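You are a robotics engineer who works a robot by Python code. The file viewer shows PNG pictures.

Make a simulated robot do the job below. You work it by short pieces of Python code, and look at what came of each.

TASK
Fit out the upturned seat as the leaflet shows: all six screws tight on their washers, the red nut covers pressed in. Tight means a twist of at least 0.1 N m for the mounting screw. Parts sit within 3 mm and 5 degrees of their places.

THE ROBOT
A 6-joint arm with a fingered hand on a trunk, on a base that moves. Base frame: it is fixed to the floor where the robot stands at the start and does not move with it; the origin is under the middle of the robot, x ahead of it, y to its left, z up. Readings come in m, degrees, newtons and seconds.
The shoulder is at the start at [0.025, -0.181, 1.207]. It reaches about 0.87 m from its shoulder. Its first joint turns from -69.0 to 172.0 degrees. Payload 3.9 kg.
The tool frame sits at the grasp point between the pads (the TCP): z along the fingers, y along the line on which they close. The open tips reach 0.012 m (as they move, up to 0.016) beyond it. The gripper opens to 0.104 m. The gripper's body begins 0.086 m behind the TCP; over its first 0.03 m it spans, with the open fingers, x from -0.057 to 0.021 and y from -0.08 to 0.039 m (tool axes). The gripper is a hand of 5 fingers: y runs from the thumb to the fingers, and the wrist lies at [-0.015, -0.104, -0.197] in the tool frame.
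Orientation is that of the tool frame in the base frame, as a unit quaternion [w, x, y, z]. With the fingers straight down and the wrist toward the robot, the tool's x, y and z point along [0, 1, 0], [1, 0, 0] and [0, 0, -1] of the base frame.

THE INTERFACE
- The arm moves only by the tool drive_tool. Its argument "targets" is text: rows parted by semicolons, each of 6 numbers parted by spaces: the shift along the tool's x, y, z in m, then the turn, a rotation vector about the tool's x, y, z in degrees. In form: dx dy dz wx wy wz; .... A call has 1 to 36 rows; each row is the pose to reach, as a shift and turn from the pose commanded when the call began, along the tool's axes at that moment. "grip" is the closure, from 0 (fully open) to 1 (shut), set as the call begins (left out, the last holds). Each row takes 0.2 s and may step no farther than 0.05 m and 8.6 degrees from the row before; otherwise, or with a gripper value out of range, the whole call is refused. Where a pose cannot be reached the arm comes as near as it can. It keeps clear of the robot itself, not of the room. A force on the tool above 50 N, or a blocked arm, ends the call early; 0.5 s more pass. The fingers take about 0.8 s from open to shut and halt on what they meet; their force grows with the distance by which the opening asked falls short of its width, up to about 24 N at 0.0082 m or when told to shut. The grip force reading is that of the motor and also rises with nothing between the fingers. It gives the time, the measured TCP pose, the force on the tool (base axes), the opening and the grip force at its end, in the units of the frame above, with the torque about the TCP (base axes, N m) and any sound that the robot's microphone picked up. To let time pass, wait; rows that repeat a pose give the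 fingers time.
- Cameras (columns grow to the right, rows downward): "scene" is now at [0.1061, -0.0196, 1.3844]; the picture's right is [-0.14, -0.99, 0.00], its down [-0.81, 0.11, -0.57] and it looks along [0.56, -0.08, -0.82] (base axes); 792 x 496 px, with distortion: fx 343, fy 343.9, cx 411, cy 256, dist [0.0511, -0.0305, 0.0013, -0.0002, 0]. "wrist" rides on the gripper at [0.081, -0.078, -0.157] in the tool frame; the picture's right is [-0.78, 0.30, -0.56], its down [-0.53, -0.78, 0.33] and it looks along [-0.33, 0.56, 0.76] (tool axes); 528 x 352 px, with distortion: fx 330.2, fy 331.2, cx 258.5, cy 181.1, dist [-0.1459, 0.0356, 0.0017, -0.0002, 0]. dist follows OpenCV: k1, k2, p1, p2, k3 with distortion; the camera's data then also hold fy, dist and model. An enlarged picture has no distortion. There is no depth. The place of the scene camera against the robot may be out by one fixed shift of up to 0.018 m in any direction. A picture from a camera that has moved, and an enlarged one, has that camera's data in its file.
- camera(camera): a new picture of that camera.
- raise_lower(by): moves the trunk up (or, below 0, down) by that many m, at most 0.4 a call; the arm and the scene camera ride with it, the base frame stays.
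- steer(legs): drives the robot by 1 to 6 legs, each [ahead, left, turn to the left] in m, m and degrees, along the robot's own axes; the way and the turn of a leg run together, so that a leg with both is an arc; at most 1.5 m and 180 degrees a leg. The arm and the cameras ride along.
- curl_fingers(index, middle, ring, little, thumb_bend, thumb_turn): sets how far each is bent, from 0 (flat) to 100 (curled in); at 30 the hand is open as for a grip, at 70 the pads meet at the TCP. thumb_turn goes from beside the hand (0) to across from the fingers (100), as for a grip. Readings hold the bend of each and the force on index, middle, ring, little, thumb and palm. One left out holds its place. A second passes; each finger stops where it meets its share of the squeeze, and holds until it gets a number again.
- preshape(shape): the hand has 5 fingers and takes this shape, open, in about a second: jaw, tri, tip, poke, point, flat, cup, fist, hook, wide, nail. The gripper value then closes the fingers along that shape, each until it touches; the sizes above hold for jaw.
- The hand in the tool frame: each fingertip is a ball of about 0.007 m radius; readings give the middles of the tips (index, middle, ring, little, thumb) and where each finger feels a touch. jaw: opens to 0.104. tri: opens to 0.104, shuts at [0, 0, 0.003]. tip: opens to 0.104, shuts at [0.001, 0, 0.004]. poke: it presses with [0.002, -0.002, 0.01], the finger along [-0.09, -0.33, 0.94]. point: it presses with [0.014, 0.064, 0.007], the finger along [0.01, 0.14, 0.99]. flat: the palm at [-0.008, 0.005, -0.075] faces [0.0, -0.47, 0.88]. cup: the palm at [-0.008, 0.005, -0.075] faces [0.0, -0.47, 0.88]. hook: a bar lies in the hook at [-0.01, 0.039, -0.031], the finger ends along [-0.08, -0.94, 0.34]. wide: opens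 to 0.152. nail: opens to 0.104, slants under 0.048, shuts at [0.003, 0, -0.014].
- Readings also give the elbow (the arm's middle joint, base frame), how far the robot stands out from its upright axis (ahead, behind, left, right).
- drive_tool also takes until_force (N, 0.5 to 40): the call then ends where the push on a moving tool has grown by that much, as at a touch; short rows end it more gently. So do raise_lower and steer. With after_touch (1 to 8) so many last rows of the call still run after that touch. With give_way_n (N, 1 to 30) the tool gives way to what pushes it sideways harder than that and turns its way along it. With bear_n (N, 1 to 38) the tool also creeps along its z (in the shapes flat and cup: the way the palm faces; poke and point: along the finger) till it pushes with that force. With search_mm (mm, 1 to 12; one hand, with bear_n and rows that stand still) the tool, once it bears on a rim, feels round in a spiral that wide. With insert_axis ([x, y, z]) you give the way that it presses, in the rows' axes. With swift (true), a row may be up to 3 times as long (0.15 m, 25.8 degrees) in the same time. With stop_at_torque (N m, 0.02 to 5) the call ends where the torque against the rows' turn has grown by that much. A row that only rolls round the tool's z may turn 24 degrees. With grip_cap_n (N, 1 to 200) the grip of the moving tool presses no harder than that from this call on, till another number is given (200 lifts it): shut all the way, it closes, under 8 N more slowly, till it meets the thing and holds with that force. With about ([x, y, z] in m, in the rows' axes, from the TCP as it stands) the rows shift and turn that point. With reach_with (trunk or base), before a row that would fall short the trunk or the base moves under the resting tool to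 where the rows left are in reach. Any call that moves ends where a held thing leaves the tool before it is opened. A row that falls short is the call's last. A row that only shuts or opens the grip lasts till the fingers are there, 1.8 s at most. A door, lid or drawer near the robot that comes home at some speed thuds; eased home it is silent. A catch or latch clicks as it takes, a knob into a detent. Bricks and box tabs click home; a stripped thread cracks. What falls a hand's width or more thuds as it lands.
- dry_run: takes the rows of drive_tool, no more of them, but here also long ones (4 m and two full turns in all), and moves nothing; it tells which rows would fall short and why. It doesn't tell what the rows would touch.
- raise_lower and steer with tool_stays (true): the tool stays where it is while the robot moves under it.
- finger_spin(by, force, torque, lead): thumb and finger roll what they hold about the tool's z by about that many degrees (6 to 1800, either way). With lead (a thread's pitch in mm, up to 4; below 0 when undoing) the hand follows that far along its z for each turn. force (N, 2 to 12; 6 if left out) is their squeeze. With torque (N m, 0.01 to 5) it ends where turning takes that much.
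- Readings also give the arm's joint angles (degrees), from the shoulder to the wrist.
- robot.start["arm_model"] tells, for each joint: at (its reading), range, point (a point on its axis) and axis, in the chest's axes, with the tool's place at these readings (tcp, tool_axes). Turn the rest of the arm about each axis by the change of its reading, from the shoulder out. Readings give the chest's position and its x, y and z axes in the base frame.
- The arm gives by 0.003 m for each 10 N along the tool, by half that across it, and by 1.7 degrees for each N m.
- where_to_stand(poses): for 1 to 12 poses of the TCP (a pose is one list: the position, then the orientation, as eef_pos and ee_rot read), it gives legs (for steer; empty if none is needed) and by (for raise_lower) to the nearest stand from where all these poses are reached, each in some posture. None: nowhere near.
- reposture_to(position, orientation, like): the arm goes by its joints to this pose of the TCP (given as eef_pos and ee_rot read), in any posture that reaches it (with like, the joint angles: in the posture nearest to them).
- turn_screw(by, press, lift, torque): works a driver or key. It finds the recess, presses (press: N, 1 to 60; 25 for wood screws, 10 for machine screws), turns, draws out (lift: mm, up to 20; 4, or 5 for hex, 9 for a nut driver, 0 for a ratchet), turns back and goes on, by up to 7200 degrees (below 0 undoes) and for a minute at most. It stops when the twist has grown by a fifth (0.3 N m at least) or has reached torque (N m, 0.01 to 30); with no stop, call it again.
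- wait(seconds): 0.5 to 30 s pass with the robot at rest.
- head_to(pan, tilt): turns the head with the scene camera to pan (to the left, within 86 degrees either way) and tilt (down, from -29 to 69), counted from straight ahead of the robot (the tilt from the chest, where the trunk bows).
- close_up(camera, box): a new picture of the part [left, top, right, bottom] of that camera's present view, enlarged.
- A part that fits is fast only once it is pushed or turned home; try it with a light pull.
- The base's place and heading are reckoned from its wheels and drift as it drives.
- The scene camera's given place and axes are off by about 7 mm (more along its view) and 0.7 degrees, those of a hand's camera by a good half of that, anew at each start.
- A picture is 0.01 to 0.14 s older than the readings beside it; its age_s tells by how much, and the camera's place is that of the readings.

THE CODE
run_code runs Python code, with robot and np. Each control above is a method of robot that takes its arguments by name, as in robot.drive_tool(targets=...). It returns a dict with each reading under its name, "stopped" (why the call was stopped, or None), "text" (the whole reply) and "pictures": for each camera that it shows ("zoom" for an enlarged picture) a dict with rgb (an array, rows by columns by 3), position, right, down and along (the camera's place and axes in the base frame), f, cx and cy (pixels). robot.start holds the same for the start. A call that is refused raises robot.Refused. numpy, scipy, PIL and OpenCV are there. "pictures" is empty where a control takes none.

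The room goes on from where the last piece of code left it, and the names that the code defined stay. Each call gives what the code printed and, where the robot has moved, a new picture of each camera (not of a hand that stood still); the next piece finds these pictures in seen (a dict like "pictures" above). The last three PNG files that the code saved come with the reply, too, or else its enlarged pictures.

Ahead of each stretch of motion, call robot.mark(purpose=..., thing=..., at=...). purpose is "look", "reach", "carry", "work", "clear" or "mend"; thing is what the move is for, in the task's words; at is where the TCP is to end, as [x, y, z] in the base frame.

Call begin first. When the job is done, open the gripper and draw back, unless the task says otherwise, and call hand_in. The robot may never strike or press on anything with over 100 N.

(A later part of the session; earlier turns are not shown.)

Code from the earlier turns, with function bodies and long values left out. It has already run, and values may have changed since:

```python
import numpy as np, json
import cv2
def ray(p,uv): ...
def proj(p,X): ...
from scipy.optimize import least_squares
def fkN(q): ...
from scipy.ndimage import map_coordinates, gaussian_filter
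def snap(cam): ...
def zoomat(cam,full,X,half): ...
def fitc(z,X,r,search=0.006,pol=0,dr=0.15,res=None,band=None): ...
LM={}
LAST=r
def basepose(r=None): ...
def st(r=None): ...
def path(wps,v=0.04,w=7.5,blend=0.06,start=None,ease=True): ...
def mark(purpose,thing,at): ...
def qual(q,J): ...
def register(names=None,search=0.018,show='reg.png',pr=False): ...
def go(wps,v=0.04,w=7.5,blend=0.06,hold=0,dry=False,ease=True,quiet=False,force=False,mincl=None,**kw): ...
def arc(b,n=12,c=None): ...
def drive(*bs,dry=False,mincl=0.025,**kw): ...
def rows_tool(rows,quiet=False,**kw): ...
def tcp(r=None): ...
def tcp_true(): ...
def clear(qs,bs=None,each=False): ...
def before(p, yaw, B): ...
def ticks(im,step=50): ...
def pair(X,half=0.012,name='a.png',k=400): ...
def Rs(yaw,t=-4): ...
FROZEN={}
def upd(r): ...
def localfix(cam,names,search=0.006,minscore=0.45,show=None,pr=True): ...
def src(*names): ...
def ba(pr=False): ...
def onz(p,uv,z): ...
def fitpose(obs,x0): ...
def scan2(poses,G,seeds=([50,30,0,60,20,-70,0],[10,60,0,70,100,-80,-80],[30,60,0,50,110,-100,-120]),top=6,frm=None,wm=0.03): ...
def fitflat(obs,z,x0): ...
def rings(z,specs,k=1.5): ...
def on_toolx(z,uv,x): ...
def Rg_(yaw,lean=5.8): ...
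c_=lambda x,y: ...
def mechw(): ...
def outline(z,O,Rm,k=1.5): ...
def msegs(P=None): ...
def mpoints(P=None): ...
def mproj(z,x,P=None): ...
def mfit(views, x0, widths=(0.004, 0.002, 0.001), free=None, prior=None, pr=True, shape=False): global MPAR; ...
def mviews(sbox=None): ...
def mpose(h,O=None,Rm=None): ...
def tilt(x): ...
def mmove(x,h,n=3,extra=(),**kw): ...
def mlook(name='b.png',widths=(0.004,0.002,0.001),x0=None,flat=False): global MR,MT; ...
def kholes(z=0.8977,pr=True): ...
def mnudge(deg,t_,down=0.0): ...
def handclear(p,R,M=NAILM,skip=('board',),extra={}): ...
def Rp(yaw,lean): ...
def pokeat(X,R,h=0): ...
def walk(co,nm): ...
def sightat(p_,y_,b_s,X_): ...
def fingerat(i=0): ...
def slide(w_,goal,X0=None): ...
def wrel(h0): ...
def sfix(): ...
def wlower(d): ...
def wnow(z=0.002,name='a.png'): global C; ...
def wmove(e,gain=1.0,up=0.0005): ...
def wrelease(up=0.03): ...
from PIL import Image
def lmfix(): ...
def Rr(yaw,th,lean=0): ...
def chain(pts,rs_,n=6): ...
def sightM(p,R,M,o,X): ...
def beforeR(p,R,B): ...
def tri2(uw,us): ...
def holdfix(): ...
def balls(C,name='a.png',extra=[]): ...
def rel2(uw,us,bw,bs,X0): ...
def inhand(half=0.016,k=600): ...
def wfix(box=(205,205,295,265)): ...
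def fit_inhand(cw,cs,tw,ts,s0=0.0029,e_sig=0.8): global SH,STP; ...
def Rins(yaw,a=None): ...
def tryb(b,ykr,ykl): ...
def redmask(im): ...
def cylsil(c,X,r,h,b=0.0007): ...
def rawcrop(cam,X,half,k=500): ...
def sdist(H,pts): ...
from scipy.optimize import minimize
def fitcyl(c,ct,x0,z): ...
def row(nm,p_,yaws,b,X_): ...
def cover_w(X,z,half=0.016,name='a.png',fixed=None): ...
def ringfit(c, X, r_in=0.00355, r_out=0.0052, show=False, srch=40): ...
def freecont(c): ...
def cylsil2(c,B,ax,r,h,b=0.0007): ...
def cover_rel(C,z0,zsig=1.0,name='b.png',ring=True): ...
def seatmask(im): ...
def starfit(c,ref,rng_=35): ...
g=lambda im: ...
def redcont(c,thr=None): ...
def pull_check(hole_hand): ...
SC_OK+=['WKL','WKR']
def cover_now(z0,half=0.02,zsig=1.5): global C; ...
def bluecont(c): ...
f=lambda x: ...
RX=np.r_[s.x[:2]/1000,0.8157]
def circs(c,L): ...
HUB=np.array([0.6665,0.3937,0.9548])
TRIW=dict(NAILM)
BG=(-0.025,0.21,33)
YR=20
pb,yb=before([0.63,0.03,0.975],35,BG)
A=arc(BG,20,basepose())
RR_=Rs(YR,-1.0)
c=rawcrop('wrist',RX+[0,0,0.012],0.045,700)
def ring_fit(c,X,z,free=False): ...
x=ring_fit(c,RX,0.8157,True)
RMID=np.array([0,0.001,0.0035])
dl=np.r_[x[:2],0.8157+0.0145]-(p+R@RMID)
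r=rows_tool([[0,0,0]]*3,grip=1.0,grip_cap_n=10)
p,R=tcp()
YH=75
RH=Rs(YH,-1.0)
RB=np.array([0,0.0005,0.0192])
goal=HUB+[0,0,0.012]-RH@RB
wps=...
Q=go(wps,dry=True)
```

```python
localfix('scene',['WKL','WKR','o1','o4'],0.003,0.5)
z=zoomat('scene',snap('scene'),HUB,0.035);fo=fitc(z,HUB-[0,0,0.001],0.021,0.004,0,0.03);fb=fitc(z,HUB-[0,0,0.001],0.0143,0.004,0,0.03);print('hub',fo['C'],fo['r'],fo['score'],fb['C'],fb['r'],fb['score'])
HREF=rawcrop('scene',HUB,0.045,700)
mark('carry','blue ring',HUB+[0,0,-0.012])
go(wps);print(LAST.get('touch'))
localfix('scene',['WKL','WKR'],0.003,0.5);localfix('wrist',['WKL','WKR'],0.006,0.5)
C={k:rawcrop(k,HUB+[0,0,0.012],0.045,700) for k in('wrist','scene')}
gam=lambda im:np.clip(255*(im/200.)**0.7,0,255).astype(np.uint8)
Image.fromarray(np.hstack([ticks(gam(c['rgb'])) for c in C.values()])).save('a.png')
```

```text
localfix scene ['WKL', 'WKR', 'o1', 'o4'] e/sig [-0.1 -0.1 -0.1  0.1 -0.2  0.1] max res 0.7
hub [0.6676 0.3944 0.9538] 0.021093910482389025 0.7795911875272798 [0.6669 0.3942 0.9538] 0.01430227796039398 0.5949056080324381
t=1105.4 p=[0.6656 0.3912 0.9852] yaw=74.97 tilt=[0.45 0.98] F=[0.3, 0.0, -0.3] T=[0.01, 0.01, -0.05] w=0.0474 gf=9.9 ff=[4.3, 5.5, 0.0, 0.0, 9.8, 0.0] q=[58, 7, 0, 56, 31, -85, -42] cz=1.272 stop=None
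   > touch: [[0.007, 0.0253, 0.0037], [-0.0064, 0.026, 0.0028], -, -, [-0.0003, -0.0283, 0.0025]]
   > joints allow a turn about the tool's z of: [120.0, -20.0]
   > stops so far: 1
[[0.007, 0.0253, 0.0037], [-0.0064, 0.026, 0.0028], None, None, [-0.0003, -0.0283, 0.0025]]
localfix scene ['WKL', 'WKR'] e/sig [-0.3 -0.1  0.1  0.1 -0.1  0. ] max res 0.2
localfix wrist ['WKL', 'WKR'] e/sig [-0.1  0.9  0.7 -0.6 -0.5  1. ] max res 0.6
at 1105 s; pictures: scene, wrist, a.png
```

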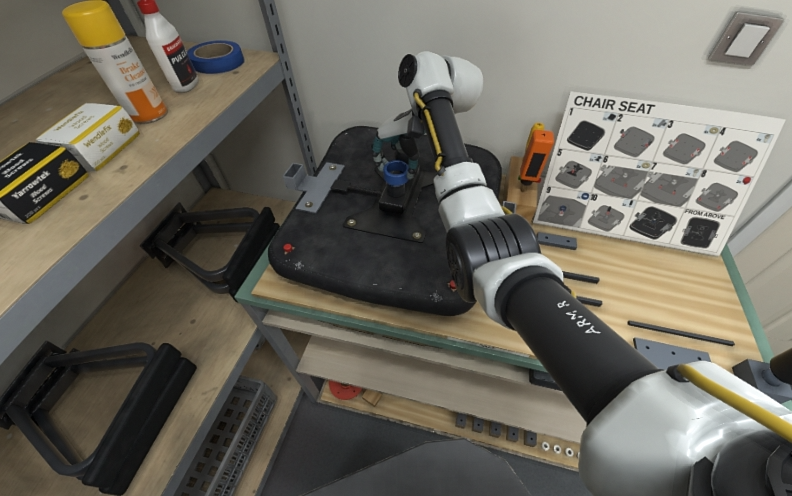

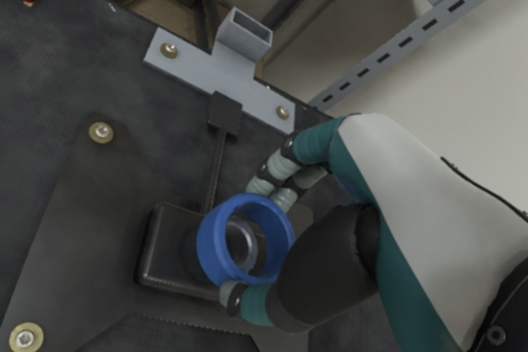

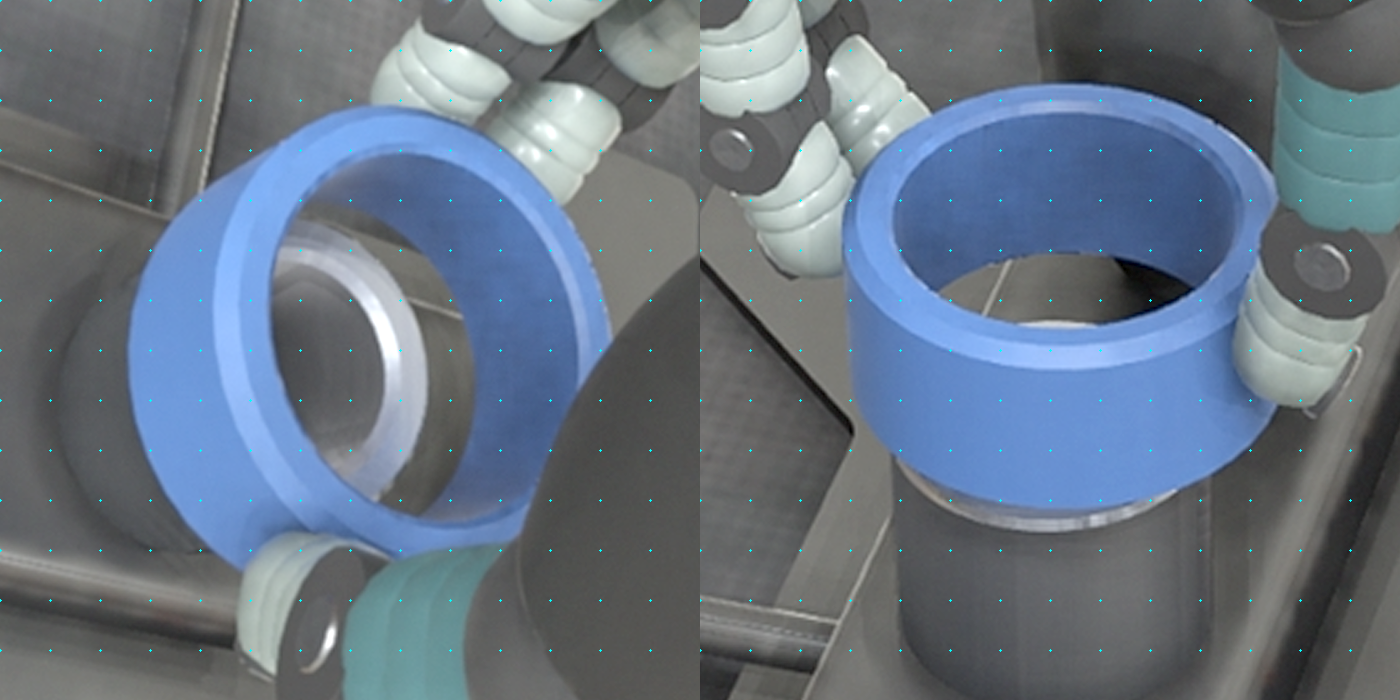

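```python
import inspect
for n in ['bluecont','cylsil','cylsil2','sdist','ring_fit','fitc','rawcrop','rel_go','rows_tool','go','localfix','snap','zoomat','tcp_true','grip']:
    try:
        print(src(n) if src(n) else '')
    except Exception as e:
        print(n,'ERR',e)
print(tcp(), LAST.get('opening') if isinstance(LAST,dict) else None)
```

```text
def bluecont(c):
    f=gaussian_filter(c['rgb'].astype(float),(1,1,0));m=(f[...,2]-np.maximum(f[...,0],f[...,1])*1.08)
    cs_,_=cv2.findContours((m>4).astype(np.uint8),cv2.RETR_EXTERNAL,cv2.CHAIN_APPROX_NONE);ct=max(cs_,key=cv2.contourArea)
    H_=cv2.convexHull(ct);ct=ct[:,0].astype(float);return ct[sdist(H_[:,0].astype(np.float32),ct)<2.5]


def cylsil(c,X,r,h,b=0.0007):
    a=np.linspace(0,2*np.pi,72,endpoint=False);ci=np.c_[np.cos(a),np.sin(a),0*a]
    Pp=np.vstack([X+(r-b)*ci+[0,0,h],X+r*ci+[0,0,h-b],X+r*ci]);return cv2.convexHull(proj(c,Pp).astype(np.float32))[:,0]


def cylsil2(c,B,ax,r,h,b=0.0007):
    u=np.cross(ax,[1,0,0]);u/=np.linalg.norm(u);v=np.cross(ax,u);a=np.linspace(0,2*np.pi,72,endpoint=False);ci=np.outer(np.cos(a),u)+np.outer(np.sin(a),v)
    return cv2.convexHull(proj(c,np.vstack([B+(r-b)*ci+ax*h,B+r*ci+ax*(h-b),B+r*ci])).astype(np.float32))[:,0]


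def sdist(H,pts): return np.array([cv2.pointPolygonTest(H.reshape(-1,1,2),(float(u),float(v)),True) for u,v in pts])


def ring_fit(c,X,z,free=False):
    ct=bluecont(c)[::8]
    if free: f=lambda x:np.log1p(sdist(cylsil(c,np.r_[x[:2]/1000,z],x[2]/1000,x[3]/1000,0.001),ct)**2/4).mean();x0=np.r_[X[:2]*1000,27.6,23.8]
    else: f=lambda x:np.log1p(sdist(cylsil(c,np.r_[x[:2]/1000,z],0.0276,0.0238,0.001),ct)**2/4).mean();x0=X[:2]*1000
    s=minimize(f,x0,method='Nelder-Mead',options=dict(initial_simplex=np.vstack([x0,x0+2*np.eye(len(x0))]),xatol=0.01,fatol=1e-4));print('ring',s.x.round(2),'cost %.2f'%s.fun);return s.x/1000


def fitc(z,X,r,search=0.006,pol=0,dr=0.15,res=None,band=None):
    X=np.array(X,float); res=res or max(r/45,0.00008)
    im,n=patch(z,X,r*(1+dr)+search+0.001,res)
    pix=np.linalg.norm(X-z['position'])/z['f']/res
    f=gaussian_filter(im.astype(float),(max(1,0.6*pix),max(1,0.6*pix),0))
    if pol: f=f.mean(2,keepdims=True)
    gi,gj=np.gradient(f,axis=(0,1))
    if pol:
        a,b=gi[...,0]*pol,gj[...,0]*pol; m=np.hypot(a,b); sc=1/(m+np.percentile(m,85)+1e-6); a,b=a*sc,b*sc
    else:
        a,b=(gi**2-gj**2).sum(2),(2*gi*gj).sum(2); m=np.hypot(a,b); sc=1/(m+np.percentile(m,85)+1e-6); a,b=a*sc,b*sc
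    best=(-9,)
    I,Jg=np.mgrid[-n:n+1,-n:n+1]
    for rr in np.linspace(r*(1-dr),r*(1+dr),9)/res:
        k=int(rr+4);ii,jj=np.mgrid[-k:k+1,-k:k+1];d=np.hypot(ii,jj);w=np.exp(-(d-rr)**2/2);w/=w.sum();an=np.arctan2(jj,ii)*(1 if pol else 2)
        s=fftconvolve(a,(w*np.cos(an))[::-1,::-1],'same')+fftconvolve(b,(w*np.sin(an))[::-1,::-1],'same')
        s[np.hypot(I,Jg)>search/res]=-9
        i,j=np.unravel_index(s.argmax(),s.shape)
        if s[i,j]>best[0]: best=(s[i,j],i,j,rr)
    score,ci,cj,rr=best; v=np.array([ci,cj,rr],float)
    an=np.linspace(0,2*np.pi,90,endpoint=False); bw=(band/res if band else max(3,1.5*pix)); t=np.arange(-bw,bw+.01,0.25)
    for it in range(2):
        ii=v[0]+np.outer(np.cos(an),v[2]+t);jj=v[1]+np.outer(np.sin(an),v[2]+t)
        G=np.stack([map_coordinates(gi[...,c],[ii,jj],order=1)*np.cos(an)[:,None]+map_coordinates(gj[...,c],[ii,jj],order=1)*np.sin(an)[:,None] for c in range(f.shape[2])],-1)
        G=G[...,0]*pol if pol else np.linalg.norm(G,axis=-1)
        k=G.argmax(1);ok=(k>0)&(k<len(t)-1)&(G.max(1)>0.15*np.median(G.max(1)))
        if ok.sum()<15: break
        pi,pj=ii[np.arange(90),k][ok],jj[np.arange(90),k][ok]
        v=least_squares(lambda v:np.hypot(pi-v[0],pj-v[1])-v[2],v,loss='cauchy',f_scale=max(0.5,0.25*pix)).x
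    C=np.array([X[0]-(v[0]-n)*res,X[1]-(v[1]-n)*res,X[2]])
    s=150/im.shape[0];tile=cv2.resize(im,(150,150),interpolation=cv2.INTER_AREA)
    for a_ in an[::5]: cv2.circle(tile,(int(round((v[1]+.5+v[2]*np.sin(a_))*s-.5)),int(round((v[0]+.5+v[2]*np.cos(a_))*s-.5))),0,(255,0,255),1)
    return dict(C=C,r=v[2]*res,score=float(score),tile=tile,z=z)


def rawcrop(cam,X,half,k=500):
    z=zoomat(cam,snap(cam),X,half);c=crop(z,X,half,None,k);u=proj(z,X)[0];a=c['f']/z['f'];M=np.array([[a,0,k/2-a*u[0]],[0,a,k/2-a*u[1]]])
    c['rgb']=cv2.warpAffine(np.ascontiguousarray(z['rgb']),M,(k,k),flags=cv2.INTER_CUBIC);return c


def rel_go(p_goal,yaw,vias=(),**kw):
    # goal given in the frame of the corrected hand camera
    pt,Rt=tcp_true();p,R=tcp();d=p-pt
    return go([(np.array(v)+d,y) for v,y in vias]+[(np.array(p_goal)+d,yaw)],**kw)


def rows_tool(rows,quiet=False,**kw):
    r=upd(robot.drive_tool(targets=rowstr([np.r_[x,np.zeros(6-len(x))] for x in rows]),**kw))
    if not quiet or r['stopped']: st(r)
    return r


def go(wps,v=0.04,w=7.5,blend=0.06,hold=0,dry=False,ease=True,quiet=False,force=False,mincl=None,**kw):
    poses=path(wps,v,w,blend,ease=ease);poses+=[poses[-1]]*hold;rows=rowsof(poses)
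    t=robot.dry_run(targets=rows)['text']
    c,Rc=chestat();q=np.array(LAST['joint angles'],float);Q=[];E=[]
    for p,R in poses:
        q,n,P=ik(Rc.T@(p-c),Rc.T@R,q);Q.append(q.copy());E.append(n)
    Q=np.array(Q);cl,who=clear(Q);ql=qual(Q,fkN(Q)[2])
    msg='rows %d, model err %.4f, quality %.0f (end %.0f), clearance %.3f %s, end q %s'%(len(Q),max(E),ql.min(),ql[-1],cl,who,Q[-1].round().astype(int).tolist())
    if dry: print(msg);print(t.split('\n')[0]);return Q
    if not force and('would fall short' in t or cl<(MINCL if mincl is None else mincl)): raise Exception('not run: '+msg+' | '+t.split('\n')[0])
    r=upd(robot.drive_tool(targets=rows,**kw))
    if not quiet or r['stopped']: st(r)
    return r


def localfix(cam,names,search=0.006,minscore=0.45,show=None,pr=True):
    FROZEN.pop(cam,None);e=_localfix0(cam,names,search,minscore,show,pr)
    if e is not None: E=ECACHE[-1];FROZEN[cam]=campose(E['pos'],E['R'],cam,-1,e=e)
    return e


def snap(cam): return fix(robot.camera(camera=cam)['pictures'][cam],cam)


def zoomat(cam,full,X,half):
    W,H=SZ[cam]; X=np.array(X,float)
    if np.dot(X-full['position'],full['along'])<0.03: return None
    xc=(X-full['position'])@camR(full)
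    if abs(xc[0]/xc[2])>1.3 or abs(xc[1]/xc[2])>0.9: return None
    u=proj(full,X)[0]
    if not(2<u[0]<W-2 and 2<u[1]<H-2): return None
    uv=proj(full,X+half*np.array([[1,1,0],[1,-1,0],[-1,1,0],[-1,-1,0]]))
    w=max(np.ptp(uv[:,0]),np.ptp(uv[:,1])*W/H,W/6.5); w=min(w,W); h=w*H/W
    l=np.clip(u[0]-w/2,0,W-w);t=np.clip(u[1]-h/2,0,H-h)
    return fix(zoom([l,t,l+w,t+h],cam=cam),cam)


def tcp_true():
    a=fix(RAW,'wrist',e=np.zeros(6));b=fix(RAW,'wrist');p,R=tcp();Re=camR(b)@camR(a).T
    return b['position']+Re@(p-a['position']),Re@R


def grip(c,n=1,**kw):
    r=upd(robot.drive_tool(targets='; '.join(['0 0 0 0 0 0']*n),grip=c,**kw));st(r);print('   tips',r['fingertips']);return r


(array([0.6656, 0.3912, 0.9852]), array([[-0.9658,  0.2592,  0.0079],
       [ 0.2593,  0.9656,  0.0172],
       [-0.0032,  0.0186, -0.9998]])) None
at 1105 s; pictures: none, as the robot has not moved
```

```python
print(LAST.keys())
print({k:LAST[k] for k in LAST if k not in('pictures','text')})
Xc=np.array([0.6665,0.3937,0.965])
cs=rawcrop('scene',Xc,0.045,700)
cw=rawcrop('wrist',Xc,0.045,700)
from PIL import Image
Image.fromarray(np.hstack([cs['rgb'],cw['rgb']])).save('a.png')
print(cs['position'],cw['position'])
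print(tcp_true())
```

```text
dict_keys(['stopped', 'text', 'clock', 'eef_pos', 'ee_rot', 'force', 'wrist_torque', 'grip_width', 'grip_force', 'shape', 'bend', 'finger forces', 'fingertips', 'touch', 'joint angles', 'elbow', "joints allow a turn about the tool's z of", 'trunk travel left (down, up)', 'robot x, y, heading', 'stands out', 'chest position', 'chest axes', 'head pan, tilt', 'stops so far', 'pictures'])
{'stopped': None, 'clock': 1105.4, 'eef_pos': [0.6692, 0.3975, 0.9847], 'ee_rot': [0.003, 0.125, 0.992, 0.011], 'force': [0.3, 0.0, -0.3], 'wrist_torque': [0.01, 0.01, -0.05], 'grip_width': 0.0474, 'grip_force': 9.9, 'shape': 'tri', 'bend': [52.0, 52.0, 100.0, 100.0, 51.0, 100.0], 'finger forces': [4.3, 5.5, 0.0, 0.0, 9.8, 0.0], 'fingertips': [[0.0087, 0.0303, 0.004], [-0.009, 0.0293, 0.0043], [-0.0251, -0.0054, -0.0662], [-0.0368, -0.0048, -0.0711], [-0.0003, -0.0328, 0.0031]], 'touch': [[0.007, 0.0253, 0.0037], [-0.0064, 0.026, 0.0028], None, None, [-0.0003, -0.0283, 0.0025]], 'joint angles': [58.0, 7.2, 0.0, 56.0, 30.6, -84.8, -41.9], 'elbow': [0.3605, 0.1902, 1.1161], "joints allow a turn about the tool's z of": [120.0, -20.0], 'trunk travel left (down, up)': [-0.376, 0.081], 'robot x, y, heading': [-0.0159, 0.2041, 34.0], 'stands out': [0.736, 0.307, 0.284, 0.355], 'chest position': [-0.0343, 0.19, 1.2719], 'chest axes': [[0.8291, 0.5588, -0.021], [-0.5588, 0.8293, 0.0025], [0.0188, 0.0096, 0.9998]], 'head pan, tilt': [-19.9, 50.0], 'stops so far': 1}
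[0.0787 0.2265 1.4519] [0.5665 0.3321 1.1407]
(array([0.6647, 0.3911, 0.9855]), array([[-0.9663,  0.2572,  0.0053],
       [ 0.2573,  0.9662,  0.0169],
       [-0.0007,  0.0177, -0.9998]]))
at 1105 s; pictures: a.png
```

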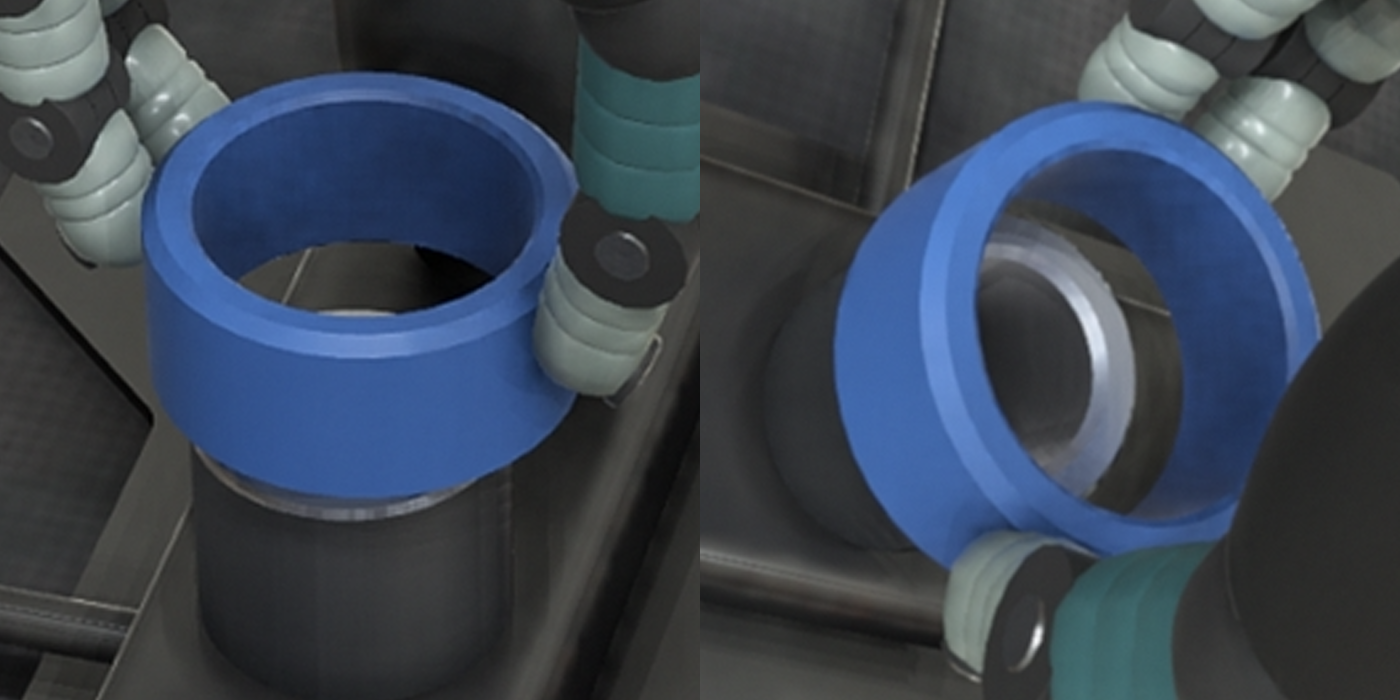

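```python
def edgefit(c,X0,r,angs,bw=8,free_r=False,pr=True,name=''):
    f=gaussian_filter(c['rgb'].astype(float),(1.5,1.5,0))
    X=np.array(X0,float);rr=r
    for it in range(3):
        a=np.radians(angs);ci=np.c_[np.cos(a),np.sin(a),0*a]
        u=proj(c,X+rr*ci);u2=proj(c,X+rr*np.c_[np.cos(a+.01),np.sin(a+.01),0*a]);t=u2-u;t/=np.linalg.norm(t,axis=1)[:,None];n=np.c_[t[:,1],-t[:,0]]
        s=np.arange(-bw,bw+.01,0.5);P=u[:,None]+s[None,:,None]*n[:,None]
        V=np.stack([map_coordinates(f[...,k],[P[...,1],P[...,0]],order=1) for k in range(3)],-1)
        G=np.linalg.norm(np.gradient(V,axis=1),axis=-1);k=G.argmax(1);pts=P[np.arange(len(a)),k]
        W=np.array([onz(c,p,X[2]) for p in pts])
        if free_r:
            v=least_squares(lambda v:(np.hypot(W[:,0]-v[0],W[:,1]-v[1])-v[2])*1000,[X[0],X[1],rr],loss='cauchy',f_scale=0.2);X[:2]=v.x[:2];rr=v.x[2]
        else:
            v=least_squares(lambda v:(np.hypot(W[:,0]-v[0],W[:,1]-v[1])-rr)*1000,X[:2],loss='cauchy',f_scale=0.2);X[:2]=v.x
        bw=max(4,bw*0.6)
    if pr: print(name,X.round(4),round(rr,4),'rms %.2f'%np.sqrt(np.mean(v.fun**2)))
    return X,rr,pts
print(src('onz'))
def circ_pts(c,pts,z):
    W=np.array([onz(c,p,z) for p in pts]);v=least_squares(lambda v:(np.hypot(W[:,0]-v[0],W[:,1]-v[1])-v[2])*1000,[W[:,0].mean(),W[:,1].mean(),0.02]);print(v.x.round(4),v.fun.round(2));return v.x
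# hub outer edge in wrist
circ_pts(cw,np.array([(1020,218),(1065,237),(1105,285),(1127,335),(1135,385),(1130,430),(1110,470),(1090,495)])-[700,0],0.9542)
for zb in (0.964,0.966,0.968):
    ring_fit(cw,np.array([0.666,0.392]),zb);ring_fit(cs,np.array([0.666,0.392]),zb)
```

```text
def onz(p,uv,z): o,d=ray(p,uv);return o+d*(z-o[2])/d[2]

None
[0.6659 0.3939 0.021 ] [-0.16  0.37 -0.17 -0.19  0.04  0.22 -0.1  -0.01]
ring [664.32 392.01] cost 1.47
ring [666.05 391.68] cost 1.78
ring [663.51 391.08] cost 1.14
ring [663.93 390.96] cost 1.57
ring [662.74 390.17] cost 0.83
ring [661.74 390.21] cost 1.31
at 1105 s; pictures: none, as the robot has not moved
```

```python
ctw=bluecont(cw)[::6];cts=bluecont(cs)[::6]
hs=circ_pts(cs,np.array([(197,455),(215,478),(250,500),(300,514),(350,519),(400,515),(440,503),(475,483)]),0.9535)
def f(x):
    B=x[:3]/1000;ax=np.r_[np.radians(x[3:5]),1];ax/=np.linalg.norm(ax)
    return sum(np.log1p(sdist(cylsil2(c,B,ax,x[5]/1000,x[6]/1000,0.0012),ct)**2/4).mean() for c,ct in((cw,ctw),(cs,cts)))
x0=np.array([664,391,967,0,0,27.6,23.8])
for k in range(2):
    s=minimize(f,x0,method='Nelder-Mead',options=dict(initial_simplex=np.vstack([x0,x0+1.5*np.eye(7)]),xatol=0.01,fatol=1e-4,maxfev=3000));x0=s.x;print(s.x.round(2),s.fun)
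B=x0[:3]/1000;ax=np.r_[np.radians(x0[3:5]),1];ax/=np.linalg.norm(ax)
ims=[]
for c in (cs,cw):
    im=c['rgb'].copy()
    cv2.polylines(im,[cylsil2(c,B,ax,x0[5]/1000,x0[6]/1000,0.0012).astype(np.int32)],True,(255,255,0),1)
    a=np.linspace(0,2*np.pi,60);ci=np.c_[np.cos(a),np.sin(a),0*a]
    for z in (0.9542,0.924):
        for u in proj(c,np.array([0.6662,0.3939,z])+0.021*ci): cv2.circle(im,(int(round(u[0])),int(round(u[1]))),1,(255,0,0),-1)
    ims.append(im)
Image.fromarray(np.hstack(ims)).save('a.png')
```

```text
[0.6689 0.3945 0.022 ] [-0.14  0.17  0.16 -0.2  -0.12  0.1   0.1  -0.06]
[664.03 390.54 967.14  -3.06  -0.31  27.95  23.38] 1.1979392107871953
[664.03 390.54 967.13  -3.05  -0.31  27.95  23.38] 1.1979375970147712
at 1105 s; pictures: a.png
```

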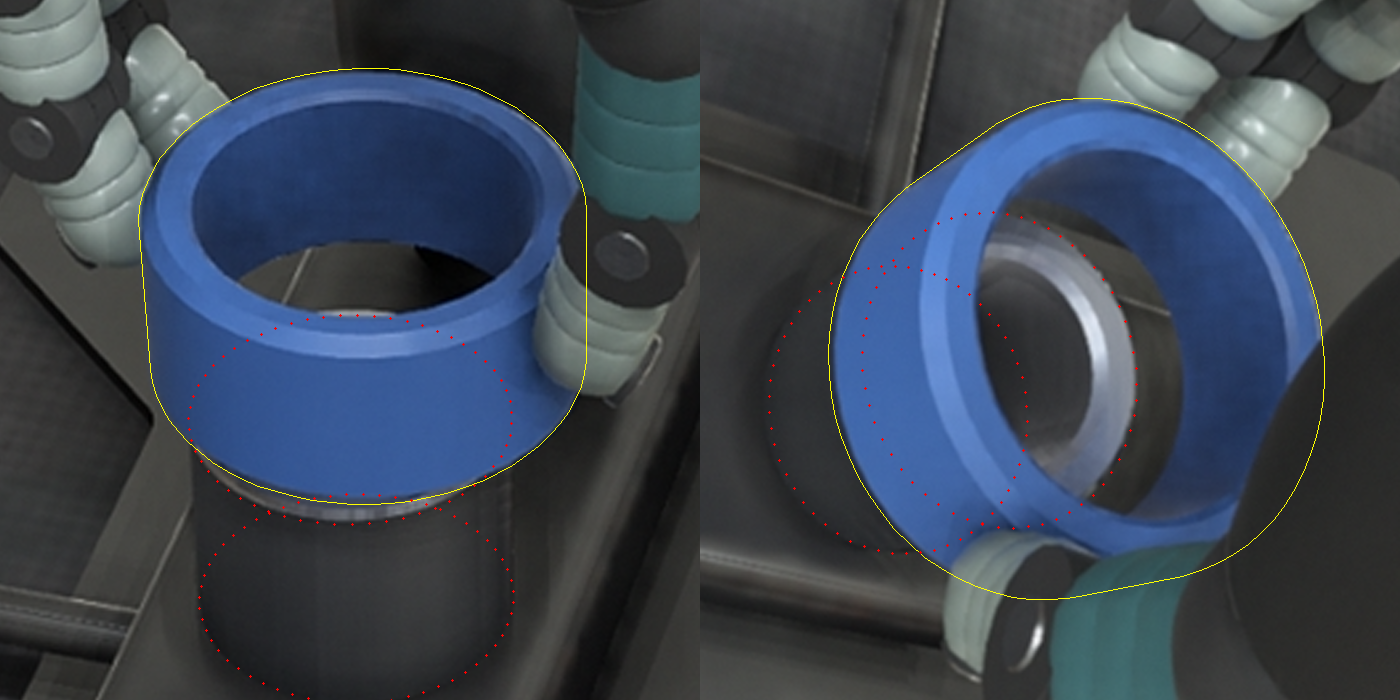

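```python
def snap_pts(c,pts,bw=5):
    f=gaussian_filter(c['rgb'].astype(float),(1.5,1.5,0));pts=np.array(pts,float)
    t=np.gradient(pts,axis=0);t/=np.linalg.norm(t,axis=1)[:,None];n=np.c_[t[:,1],-t[:,0]]
    s=np.arange(-bw,bw+.01,0.25);P=pts[:,None]+s[None,:,None]*n[:,None]
    V=np.stack([map_coordinates(f[...,k],[P[...,1],P[...,0]],order=1) for k in range(3)],-1)
    G=np.linalg.norm(np.gradient(V,axis=1),axis=-1);return P[np.arange(len(pts)),G.argmax(1)]
o=np.array([700,0])
D=[(cs,'t',snap_pts(cs,[(192,212),(212,160),(270,120),(360,101),(450,120),(510,160),(534,210),(510,265),(450,302),(360,317),(270,298),(215,260)])),
   (cw,'t',snap_pts(cw,np.array([(1105,147),(1180,172),(1240,230),(1275,300),(1287,360)])-o)),
   (cw,'t',snap_pts(cw,np.array([(1200,520),(1150,520),(1080,490),(1020,420),(985,340),(976,290),(985,230),(1030,170)])-o)),
   (cs,'b',snap_pts(cs,[(240,279),(290,252),(360,241),(430,247),(490,275)])),
   (cw,'b',snap_pts(cw,np.array([(1080,205),(1140,250),(1172,310),(1183,380),(1172,450),(1140,505)])-o))]
def cres(c,pts,Cc,ax,r):
    out=[]
    for p in pts:
        o_,d=ray(c,p);W=o_+d*np.dot(Cc-o_,ax)/np.dot(d,ax);out.append(np.linalg.norm(W-Cc)-r)
    return np.array(out)*1000
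def f(x,sel=None):
    M=x[:3]/1000;ax=np.r_[np.radians(x[3:5]),1];ax/=np.linalg.norm(ax)
    return np.concatenate([cres(c,p,M+ax*x[6]/2000*(1 if k=='t' else -1),ax,x[5]/1000) for c,k,p in D if sel is None or c is sel])
s=least_squares(f,[664,391,979,0,0,21.5,21],loss='cauchy',f_scale=0.3);print(s.x.round(2),s.fun.round(1))
for c in (cs,cw):
    s2=least_squares(lambda y:f(np.r_[y[:2],s.x[2],y[2:]],c),np.r_[s.x[:2],s.x[3:]],loss='cauchy',f_scale=0.3);print(s2.x.round(2))
```

```text
Traceback (most recent call last):
  File "code457", line 20, in f
    return np.concatenate([cres(c,p,M+ax*x[6]/2000*(1 if k=='t' else -1),ax,x[5]/1000) for c,k,p in D if sel is None or c is sel])
                           ~~~~^^^^^^^^^^^^^^^^^^^^^^^^^^^^^^^^^^^^^^^^^^^^^^^^^^^^^^^
  File "code457", line 16, in cres
    o_,d=ray(c,p);W=o_+d*np.dot(Cc-o_,ax)/np.dot(d,ax);out.append(np.linalg.norm(W-Cc)-r)
         ~~~^^^^^
  File "code6", line 14, in ray
    d=camR(p)@nrm(p,uv)[0]; return np.array(p['position'],float),d/np.linalg.norm(d)
              ~~~^^^^^^
  File "code6", line 11, in nrm
    x=cv2.undistortPointsIter(np.array(uv,float).reshape(-1,1,2),K(p),D(p),None,None,(3,100,1e-10)).reshape(-1,2)
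                                                                      ~^^^
TypeError: 'list' object is not callable
at 1105 s; pictures: none, as the robot has not moved
```

```python
DAT=D
def D(p): return np.array(p['dist'],float) if 'dist' in p else np.zeros(5)
def _f(x,sel=None):
    M=x[:3]/1000;ax=np.r_[np.radians(x[3:5]),1];ax/=np.linalg.norm(ax)
    return np.concatenate([cres(c,p,M+ax*x[6]/2000*(1 if k=='t' else -1),ax,x[5]/1000) for c,k,p in DAT if sel is None or c is sel])
s_=least_squares(_f,[664,391,979,0,0,21.5,21],loss='cauchy',f_scale=0.3);print(s_.x.round(2),s_.fun.round(1))
for c_ in (cs,cw):
    s2=least_squares(lambda y:_f(np.r_[y[:2],s_.x[2],y[2:]],c_),np.r_[s_.x[:2],s_.x[3:]],loss='cauchy',f_scale=0.3);print(s2.x.round(2))
```

```text
[664.13 390.78 978.77  -0.06  -0.31  21.55  21.92] [-0.2 -0.1 -0.   0.2  0.  -0.1 -0.1  0.1 -0.  -0.2  0.1 -0.  -0.1 -0.1 -0.2  0.   0.1  1.1  0.6 -0.2 -1.3 -0.1  0.4  0.6  0.8  0.1 -0.2 -0.2  0.
  0.   0.1  0.3  0.1 -0.1  0.1 -0. ]
[664.1  390.74  -0.25  -0.27  21.49  22.06]
[664.02 390.6    0.27  -0.7   21.78  21.73]
at 1105 s; pictures: none, as the robot has not moved
```

```python
p,R=tcp()
d=np.array([0.0022,0.0032,-0.009])
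mark('carry','blue ring',p+np.array([0.0022,0.0032,-0.043]))
dl=R.T@d
r=rows_tool([dl*np.array([0.6,0.6,0.4]),dl],until_force=4)
Xc=np.array([0.6665,0.3937,0.96])
localfix('scene',SC_OK);
cs=rawcrop('scene',Xc,0.045,700)
cw=rawcrop('wrist',Xc,0.045,700)
Image.fromarray(np.hstack([cs['rgb'],cw['rgb']])).save('a.png')
```

```text
t=1106.4 p=[0.6672 0.3963 0.9773] yaw=74.89 tilt=[0.47 0.97] F=[0.7, 0.2, -0.1] T=[-0.01, 0.01, 0.0] w=0.0474 gf=9.3 ff=[4.3, 5.6, 0.0, 0.0, 9.7, 0.0] q=[59, 7, 0, 53, 30, -83, -43] cz=1.272 stop=None
   > touch: [[0.0068, 0.0255, 0.0044], [-0.0082, 0.0257, 0.0037], -, -, [0.0005, -0.0282, 0.0029]]
   > joints allow a turn about the tool's z of: [120.0, -10.0]
   > stops so far: 1
localfix scene ['o1', 'o2', 'o3', 'WKL', 'WKR'] e/sig [-0.1 -0.1 -0.1  0.1 -0.1 -0. ] max res 0.8
at 1106 s; pictures: scene, wrist, a.png
```

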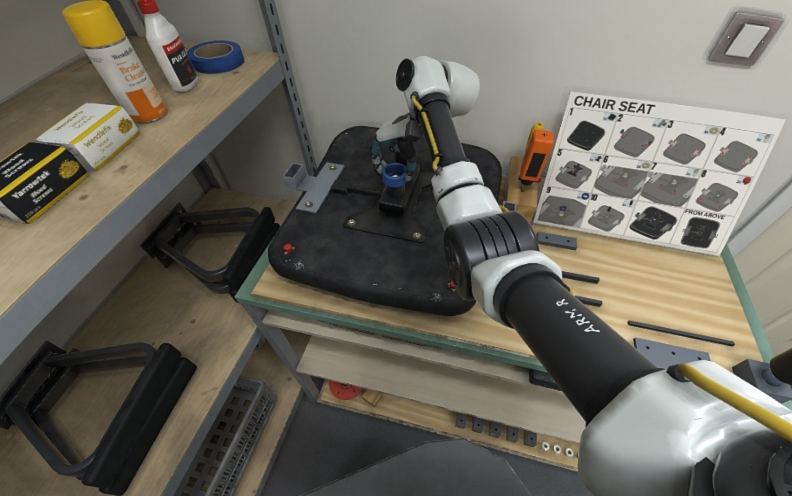

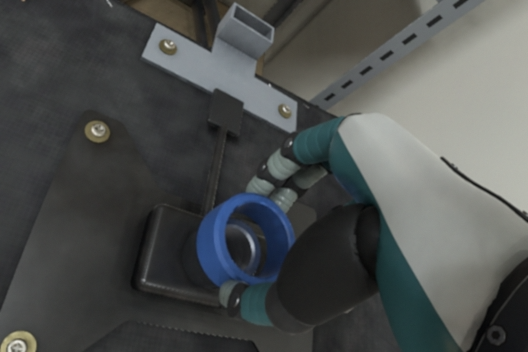

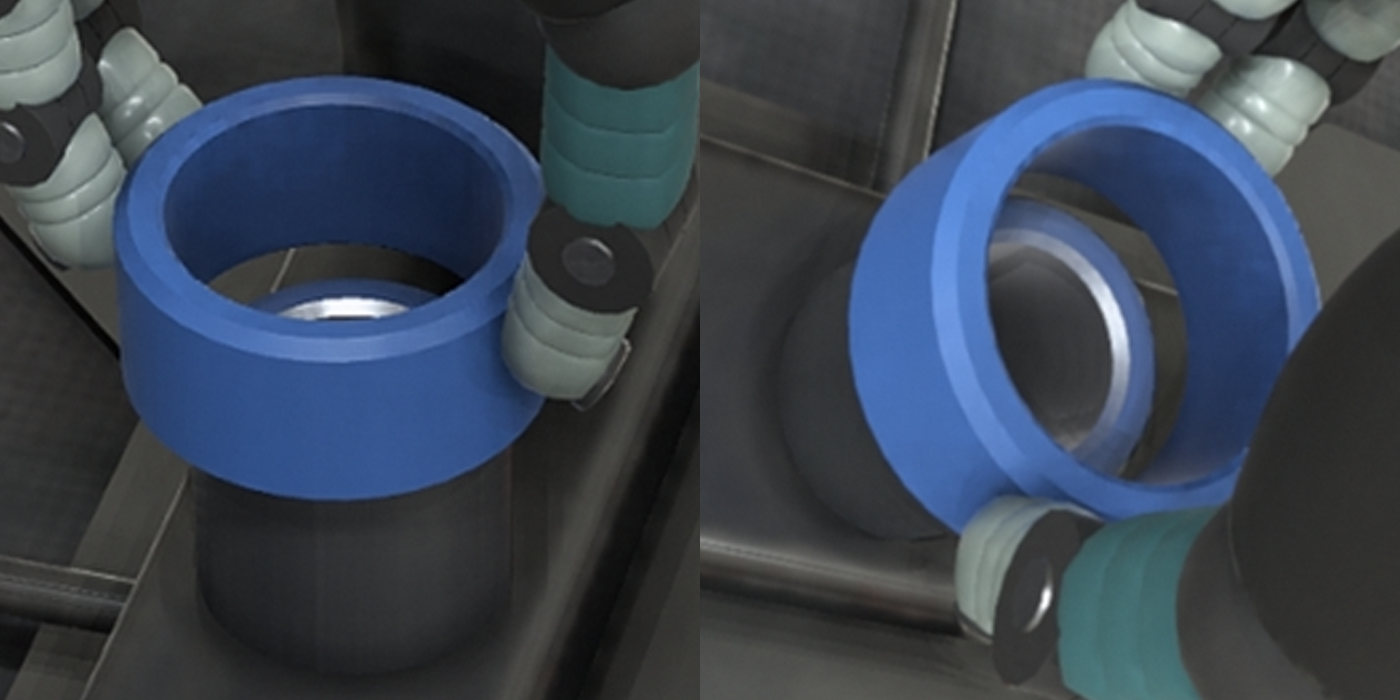

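```python
HZ=0.9542
Xh,_,_=edgefit(cw,[0.6662,0.3939,HZ],0.021,np.arange(-40,100,5),bw=10,name='hub w')
Xh2,_,_=edgefit(cs,[0.6667,0.3939,HZ],0.021,np.arange(-15,45,3),bw=8,name='hub s')
DAT=[(cs,'t',snap_pts(cs,[(164,212),(186,160),(244,122),(334,104),(424,122),(482,162),(505,212),(482,267),(424,305),(334,321),(244,302),(188,262)])),
   (cw,'t',snap_pts(cw,np.array([(1110,125),(1182,150),(1242,208),(1277,278),(1289,335)])-o)),
   (cs,'b',snap_pts(cs,[(212,281),(262,255),(334,244),(404,250),(462,277)])),
   (cw,'b',snap_pts(cw,np.array([(1085,182),(1145,226),(1177,286),(1188,350),(1177,420),(1148,472)])-o))]
s_=least_squares(_f,[666,394,970,0,0,21.5,21],loss='cauchy',f_scale=0.3);print(s_.x.round(2),s_.fun.round(1))
```

```text
hub w [0.6657 0.3944 0.9542] 0.021 rms 0.24
hub s [0.6672 0.3942 0.9542] 0.021 rms 0.07
[666.51 395.33 970.79  -0.05  -0.58  21.57  21.89] [-0.1 -0.2 -0.1  0.1  0.1 -0.  -0.1  0.1  0.  -0.8  0.1 -0.1  0.4  0.1 -0.2  0.1 -0.  -0.1 -0.2 -0.2  0.2  0.   0.3  0.3 -0.   0.2 -0.  -0.1]
at 1106 s; pictures: none, as the robot has not moved
```

```python
p,R=tcp()
mark('carry','blue ring',p+np.array([0,-0.001,-0.036]))
rows=[R.T@np.array([0,-0.0012,-z]) for z in (0.003,0.006,0.010,0.015,0.020,0.025,0.030,0.034,0.037,0.040)]
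r=rows_tool(rows,until_force=5)
print(r['text'][:400])
Xc=np.array([0.6665,0.3937,0.945])
cs=rawcrop('scene',Xc,0.045,700)
cw=rawcrop('wrist',Xc,0.045,700)
Image.fromarray(np.hstack([cs['rgb'],cw['rgb']])).save('a.png')
```

```text
t=1108.9 p=[0.6664 0.3948 0.9427] yaw=74.76 tilt=[0.37 0.98] F=[-1.7, -0.3, 0.4] T=[-0.02, 0.02, 0.02] w=0.0407 gf=9.8 ff=[3.5, 3.6, 0.0, 0.0, 8.8, 0.1] q=[57, 7, 0, 50, 31, -79, -45] cz=1.273 stop=stopped in row 10: the force on the tool changed by as much as was asked; the commanded pose now lies on the row's line, as far along as the tool got
   > touch: [[0.0079, 0.0245, 0.0044], [-0.0081, 0.0263, 0.0043], -, -, [0.001, -0.0274, 0.0028]]
   > joints allow a turn about the tool's z of: [110.0, -10.0]
   > stops so far: 1
   > stopped in row 10: the force on the tool changed by as much as was asked; the commanded pose now lies on the row's line, as far along as the tool got
clock: 1108.9
eef_pos: [0.669, 0.3999, 0.9428]
ee_rot: [0.003, 0.126, 0.992, 0.011]
force: [-1.7, -0.3, 0.4]
wrist_torque: [-0.02, 0.02, 0.02]
grip_width: 0.0407
grip_force: 9.8
shape: tri
bend: [55.0, 53.0, 100.0, 100.0, 54.0, 100.0]
finger forces: [3.5, 3.6, 0.0, 0.0, 8.8, 0.1]
fingertips: [[0.0089, 0.0274, 0.0034], [-0.0078, 0.0276, 0.0051], [-0.0253, -0.0042, -0.0659], [-0.0368, -0.0048, -0.07
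at 1109 s; pictures: scene, wrist, a.png
```

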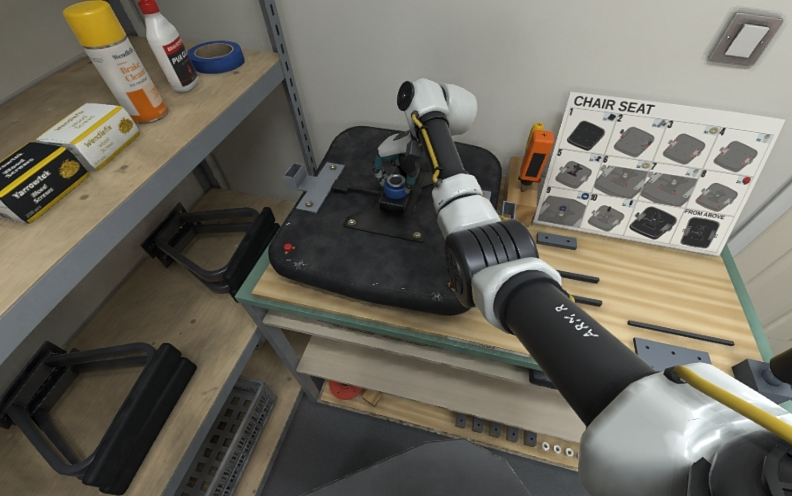

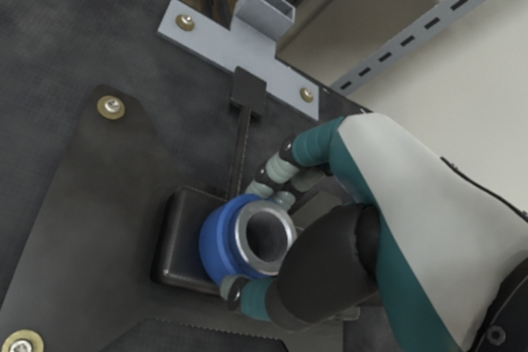

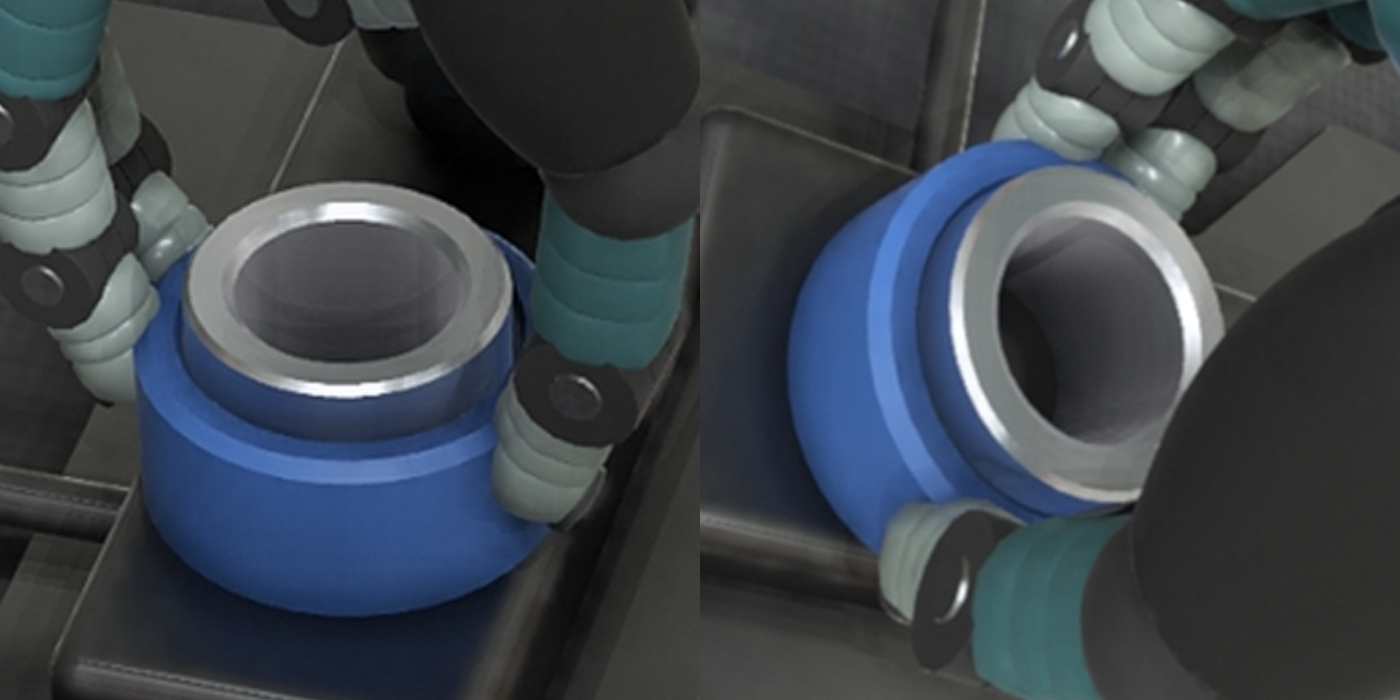

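```python
print(r['text'])
z1=robot.close_up(camera='scene',box=[535,185,635,240])['pictures']['zoom']['rgb']
z2=robot.close_up(camera='scene',box=[625,195,735,255])['pictures']['zoom']['rgb']
Image.fromarray(z1).save('b.png');Image.fromarray(z2).save('c.png')
circ_pts(cs,np.array([(152,520),(200,575),(270,606),(350,615),(430,606),(490,582),(540,540)]),0.924)
circ_pts(cs,np.array([(152,520),(200,575),(270,606),(350,615),(430,606),(490,582),(540,540)]),0.926)
```

```text
clock: 1108.9
eef_pos: [0.669, 0.3999, 0.9428]
ee_rot: [0.003, 0.126, 0.992, 0.011]
force: [-1.7, -0.3, 0.4]
wrist_torque: [-0.02, 0.02, 0.02]
grip_width: 0.0407
grip_force: 9.8
shape: tri
bend: [55.0, 53.0, 100.0, 100.0, 54.0, 100.0]
finger forces: [3.5, 3.6, 0.0, 0.0, 8.8, 0.1]
fingertips: [[0.0089, 0.0274, 0.0034], [-0.0078, 0.0276, 0.0051], [-0.0253, -0.0042, -0.0659], [-0.0368, -0.0048, -0.0711], [0.0015, -0.0286, 0.0026]]
touch: [[0.0079, 0.0245, 0.0044], [-0.0081, 0.0263, 0.0043], -, -, [0.001, -0.0274, 0.0028]]
joint angles: [56.8, 6.9, 0.0, 50.3, 30.8, -78.8, -45.0]
elbow: [0.3565, 0.1926, 1.1124]
joints allow a turn about the tool's z of: [110.0, -10.0]
trunk travel left (down, up): [-0.376, 0.082]
robot x, y, heading: [-0.0159, 0.2041, 34.0]
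stands out: [0.736, 0.307, 0.284, 0.354]
chest position: [-0.0357, 0.1904, 1.2728]
chest axes: [[0.8291, 0.5588, -0.0206], [-0.5589, 0.8292, 0.002], [0.0182, 0.0098, 0.9998]]
head pan, tilt: [-19.9, 50.0]
stops so far: 1
stopped in row 10: the force on the tool changed by as much as was asked; the commanded pose now lies on the row's line, as far along as the tool got
[0.6672 0.3939 0.0278] [-0.07  0.12  0.07 -0.21  0.04  0.07 -0.02]
[0.665  0.3933 0.0277] [-0.07  0.12  0.07 -0.21  0.04  0.07 -0.02]
at 1109 s; pictures: b.png, c.png
```

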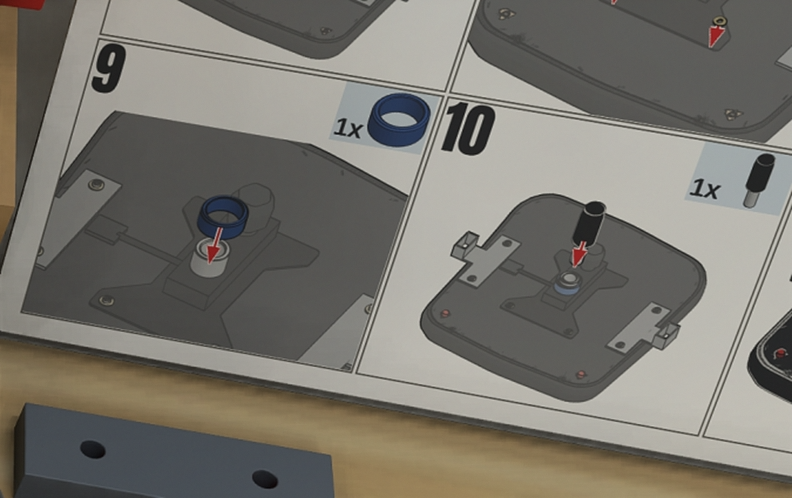

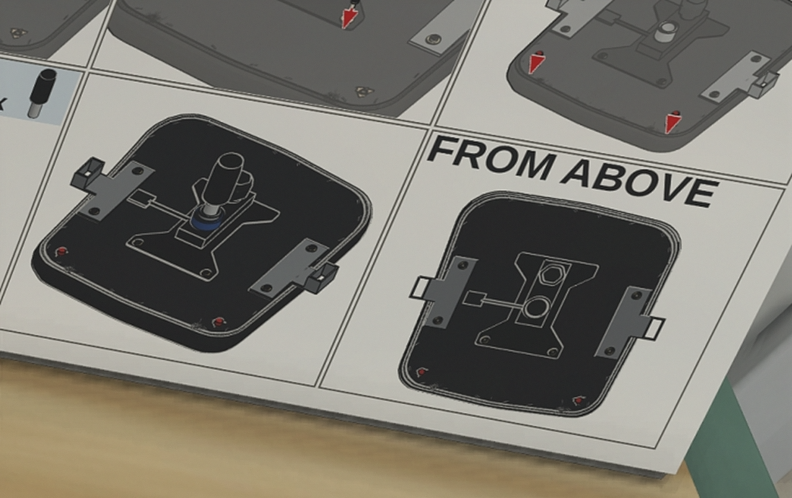

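```python
p,R=tcp()
mark('work','blue ring',p)
r=rows_tool([[0,0,0.002],[0,0,0.004],[0,0,0.006]],until_force=7)
print([l for l in r['text'].split('\n') if 'heard' in l])
c1=rawcrop('scene',Xc,0.045,700)
r=rows_tool([[0,0,-0.002],[0,0,-0.004],[0,0,-0.006]],until_force=9)
print([l for l in r['text'].split('\n') if 'heard' in l])
c2=rawcrop('scene',Xc,0.045,700)
Image.fromarray(np.hstack([c1['rgb'],c2['rgb']])).save('a.png')
```

```text
t=1109.9 p=[0.6673 0.3955 0.9406] yaw=74.89 tilt=[0.61 1.16] F=[-3.6, 0.8, 5.1] T=[0.02, 0.0, 0.02] w=0.0409 gf=10.3 ff=[3.8, 5.8, 0.0, 0.0, 9.9, 0.1] q=[57, 7, 0, 49, 31, -78, -46] cz=1.272 stop=None
   > touch: [[0.0082, 0.0239, 0.0037], [-0.0079, 0.0263, 0.0082], -, -, [0.0014, -0.0277, 0.0026]]
   > joints allow a turn about the tool's z of: [110.0, -10.0]
   > stops so far: 1
[]
t=1110.9 p=[0.6684 0.3936 0.9426] yaw=74.81 tilt=[0.37 1.06] F=[-1.5, 0.5, -1.4] T=[-0.01, -0.05, -0.06] w=0.0403 gf=10.2 ff=[3.7, 5.6, 0.1, 0.1, 9.5, 0.0] q=[57, 7, 0, 50, 31, -79, -45] cz=1.273 stop=None
   > touch: [[0.0081, 0.0242, 0.0031], [-0.0075, 0.026, 0.0086], -, -, [0.0001, -0.0269, 0.0032]]
   > joints allow a turn about the tool's z of: [110.0, -10.0]
   > stops so far: 1
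[]
at 1111 s; pictures: scene, wrist, a.png
```

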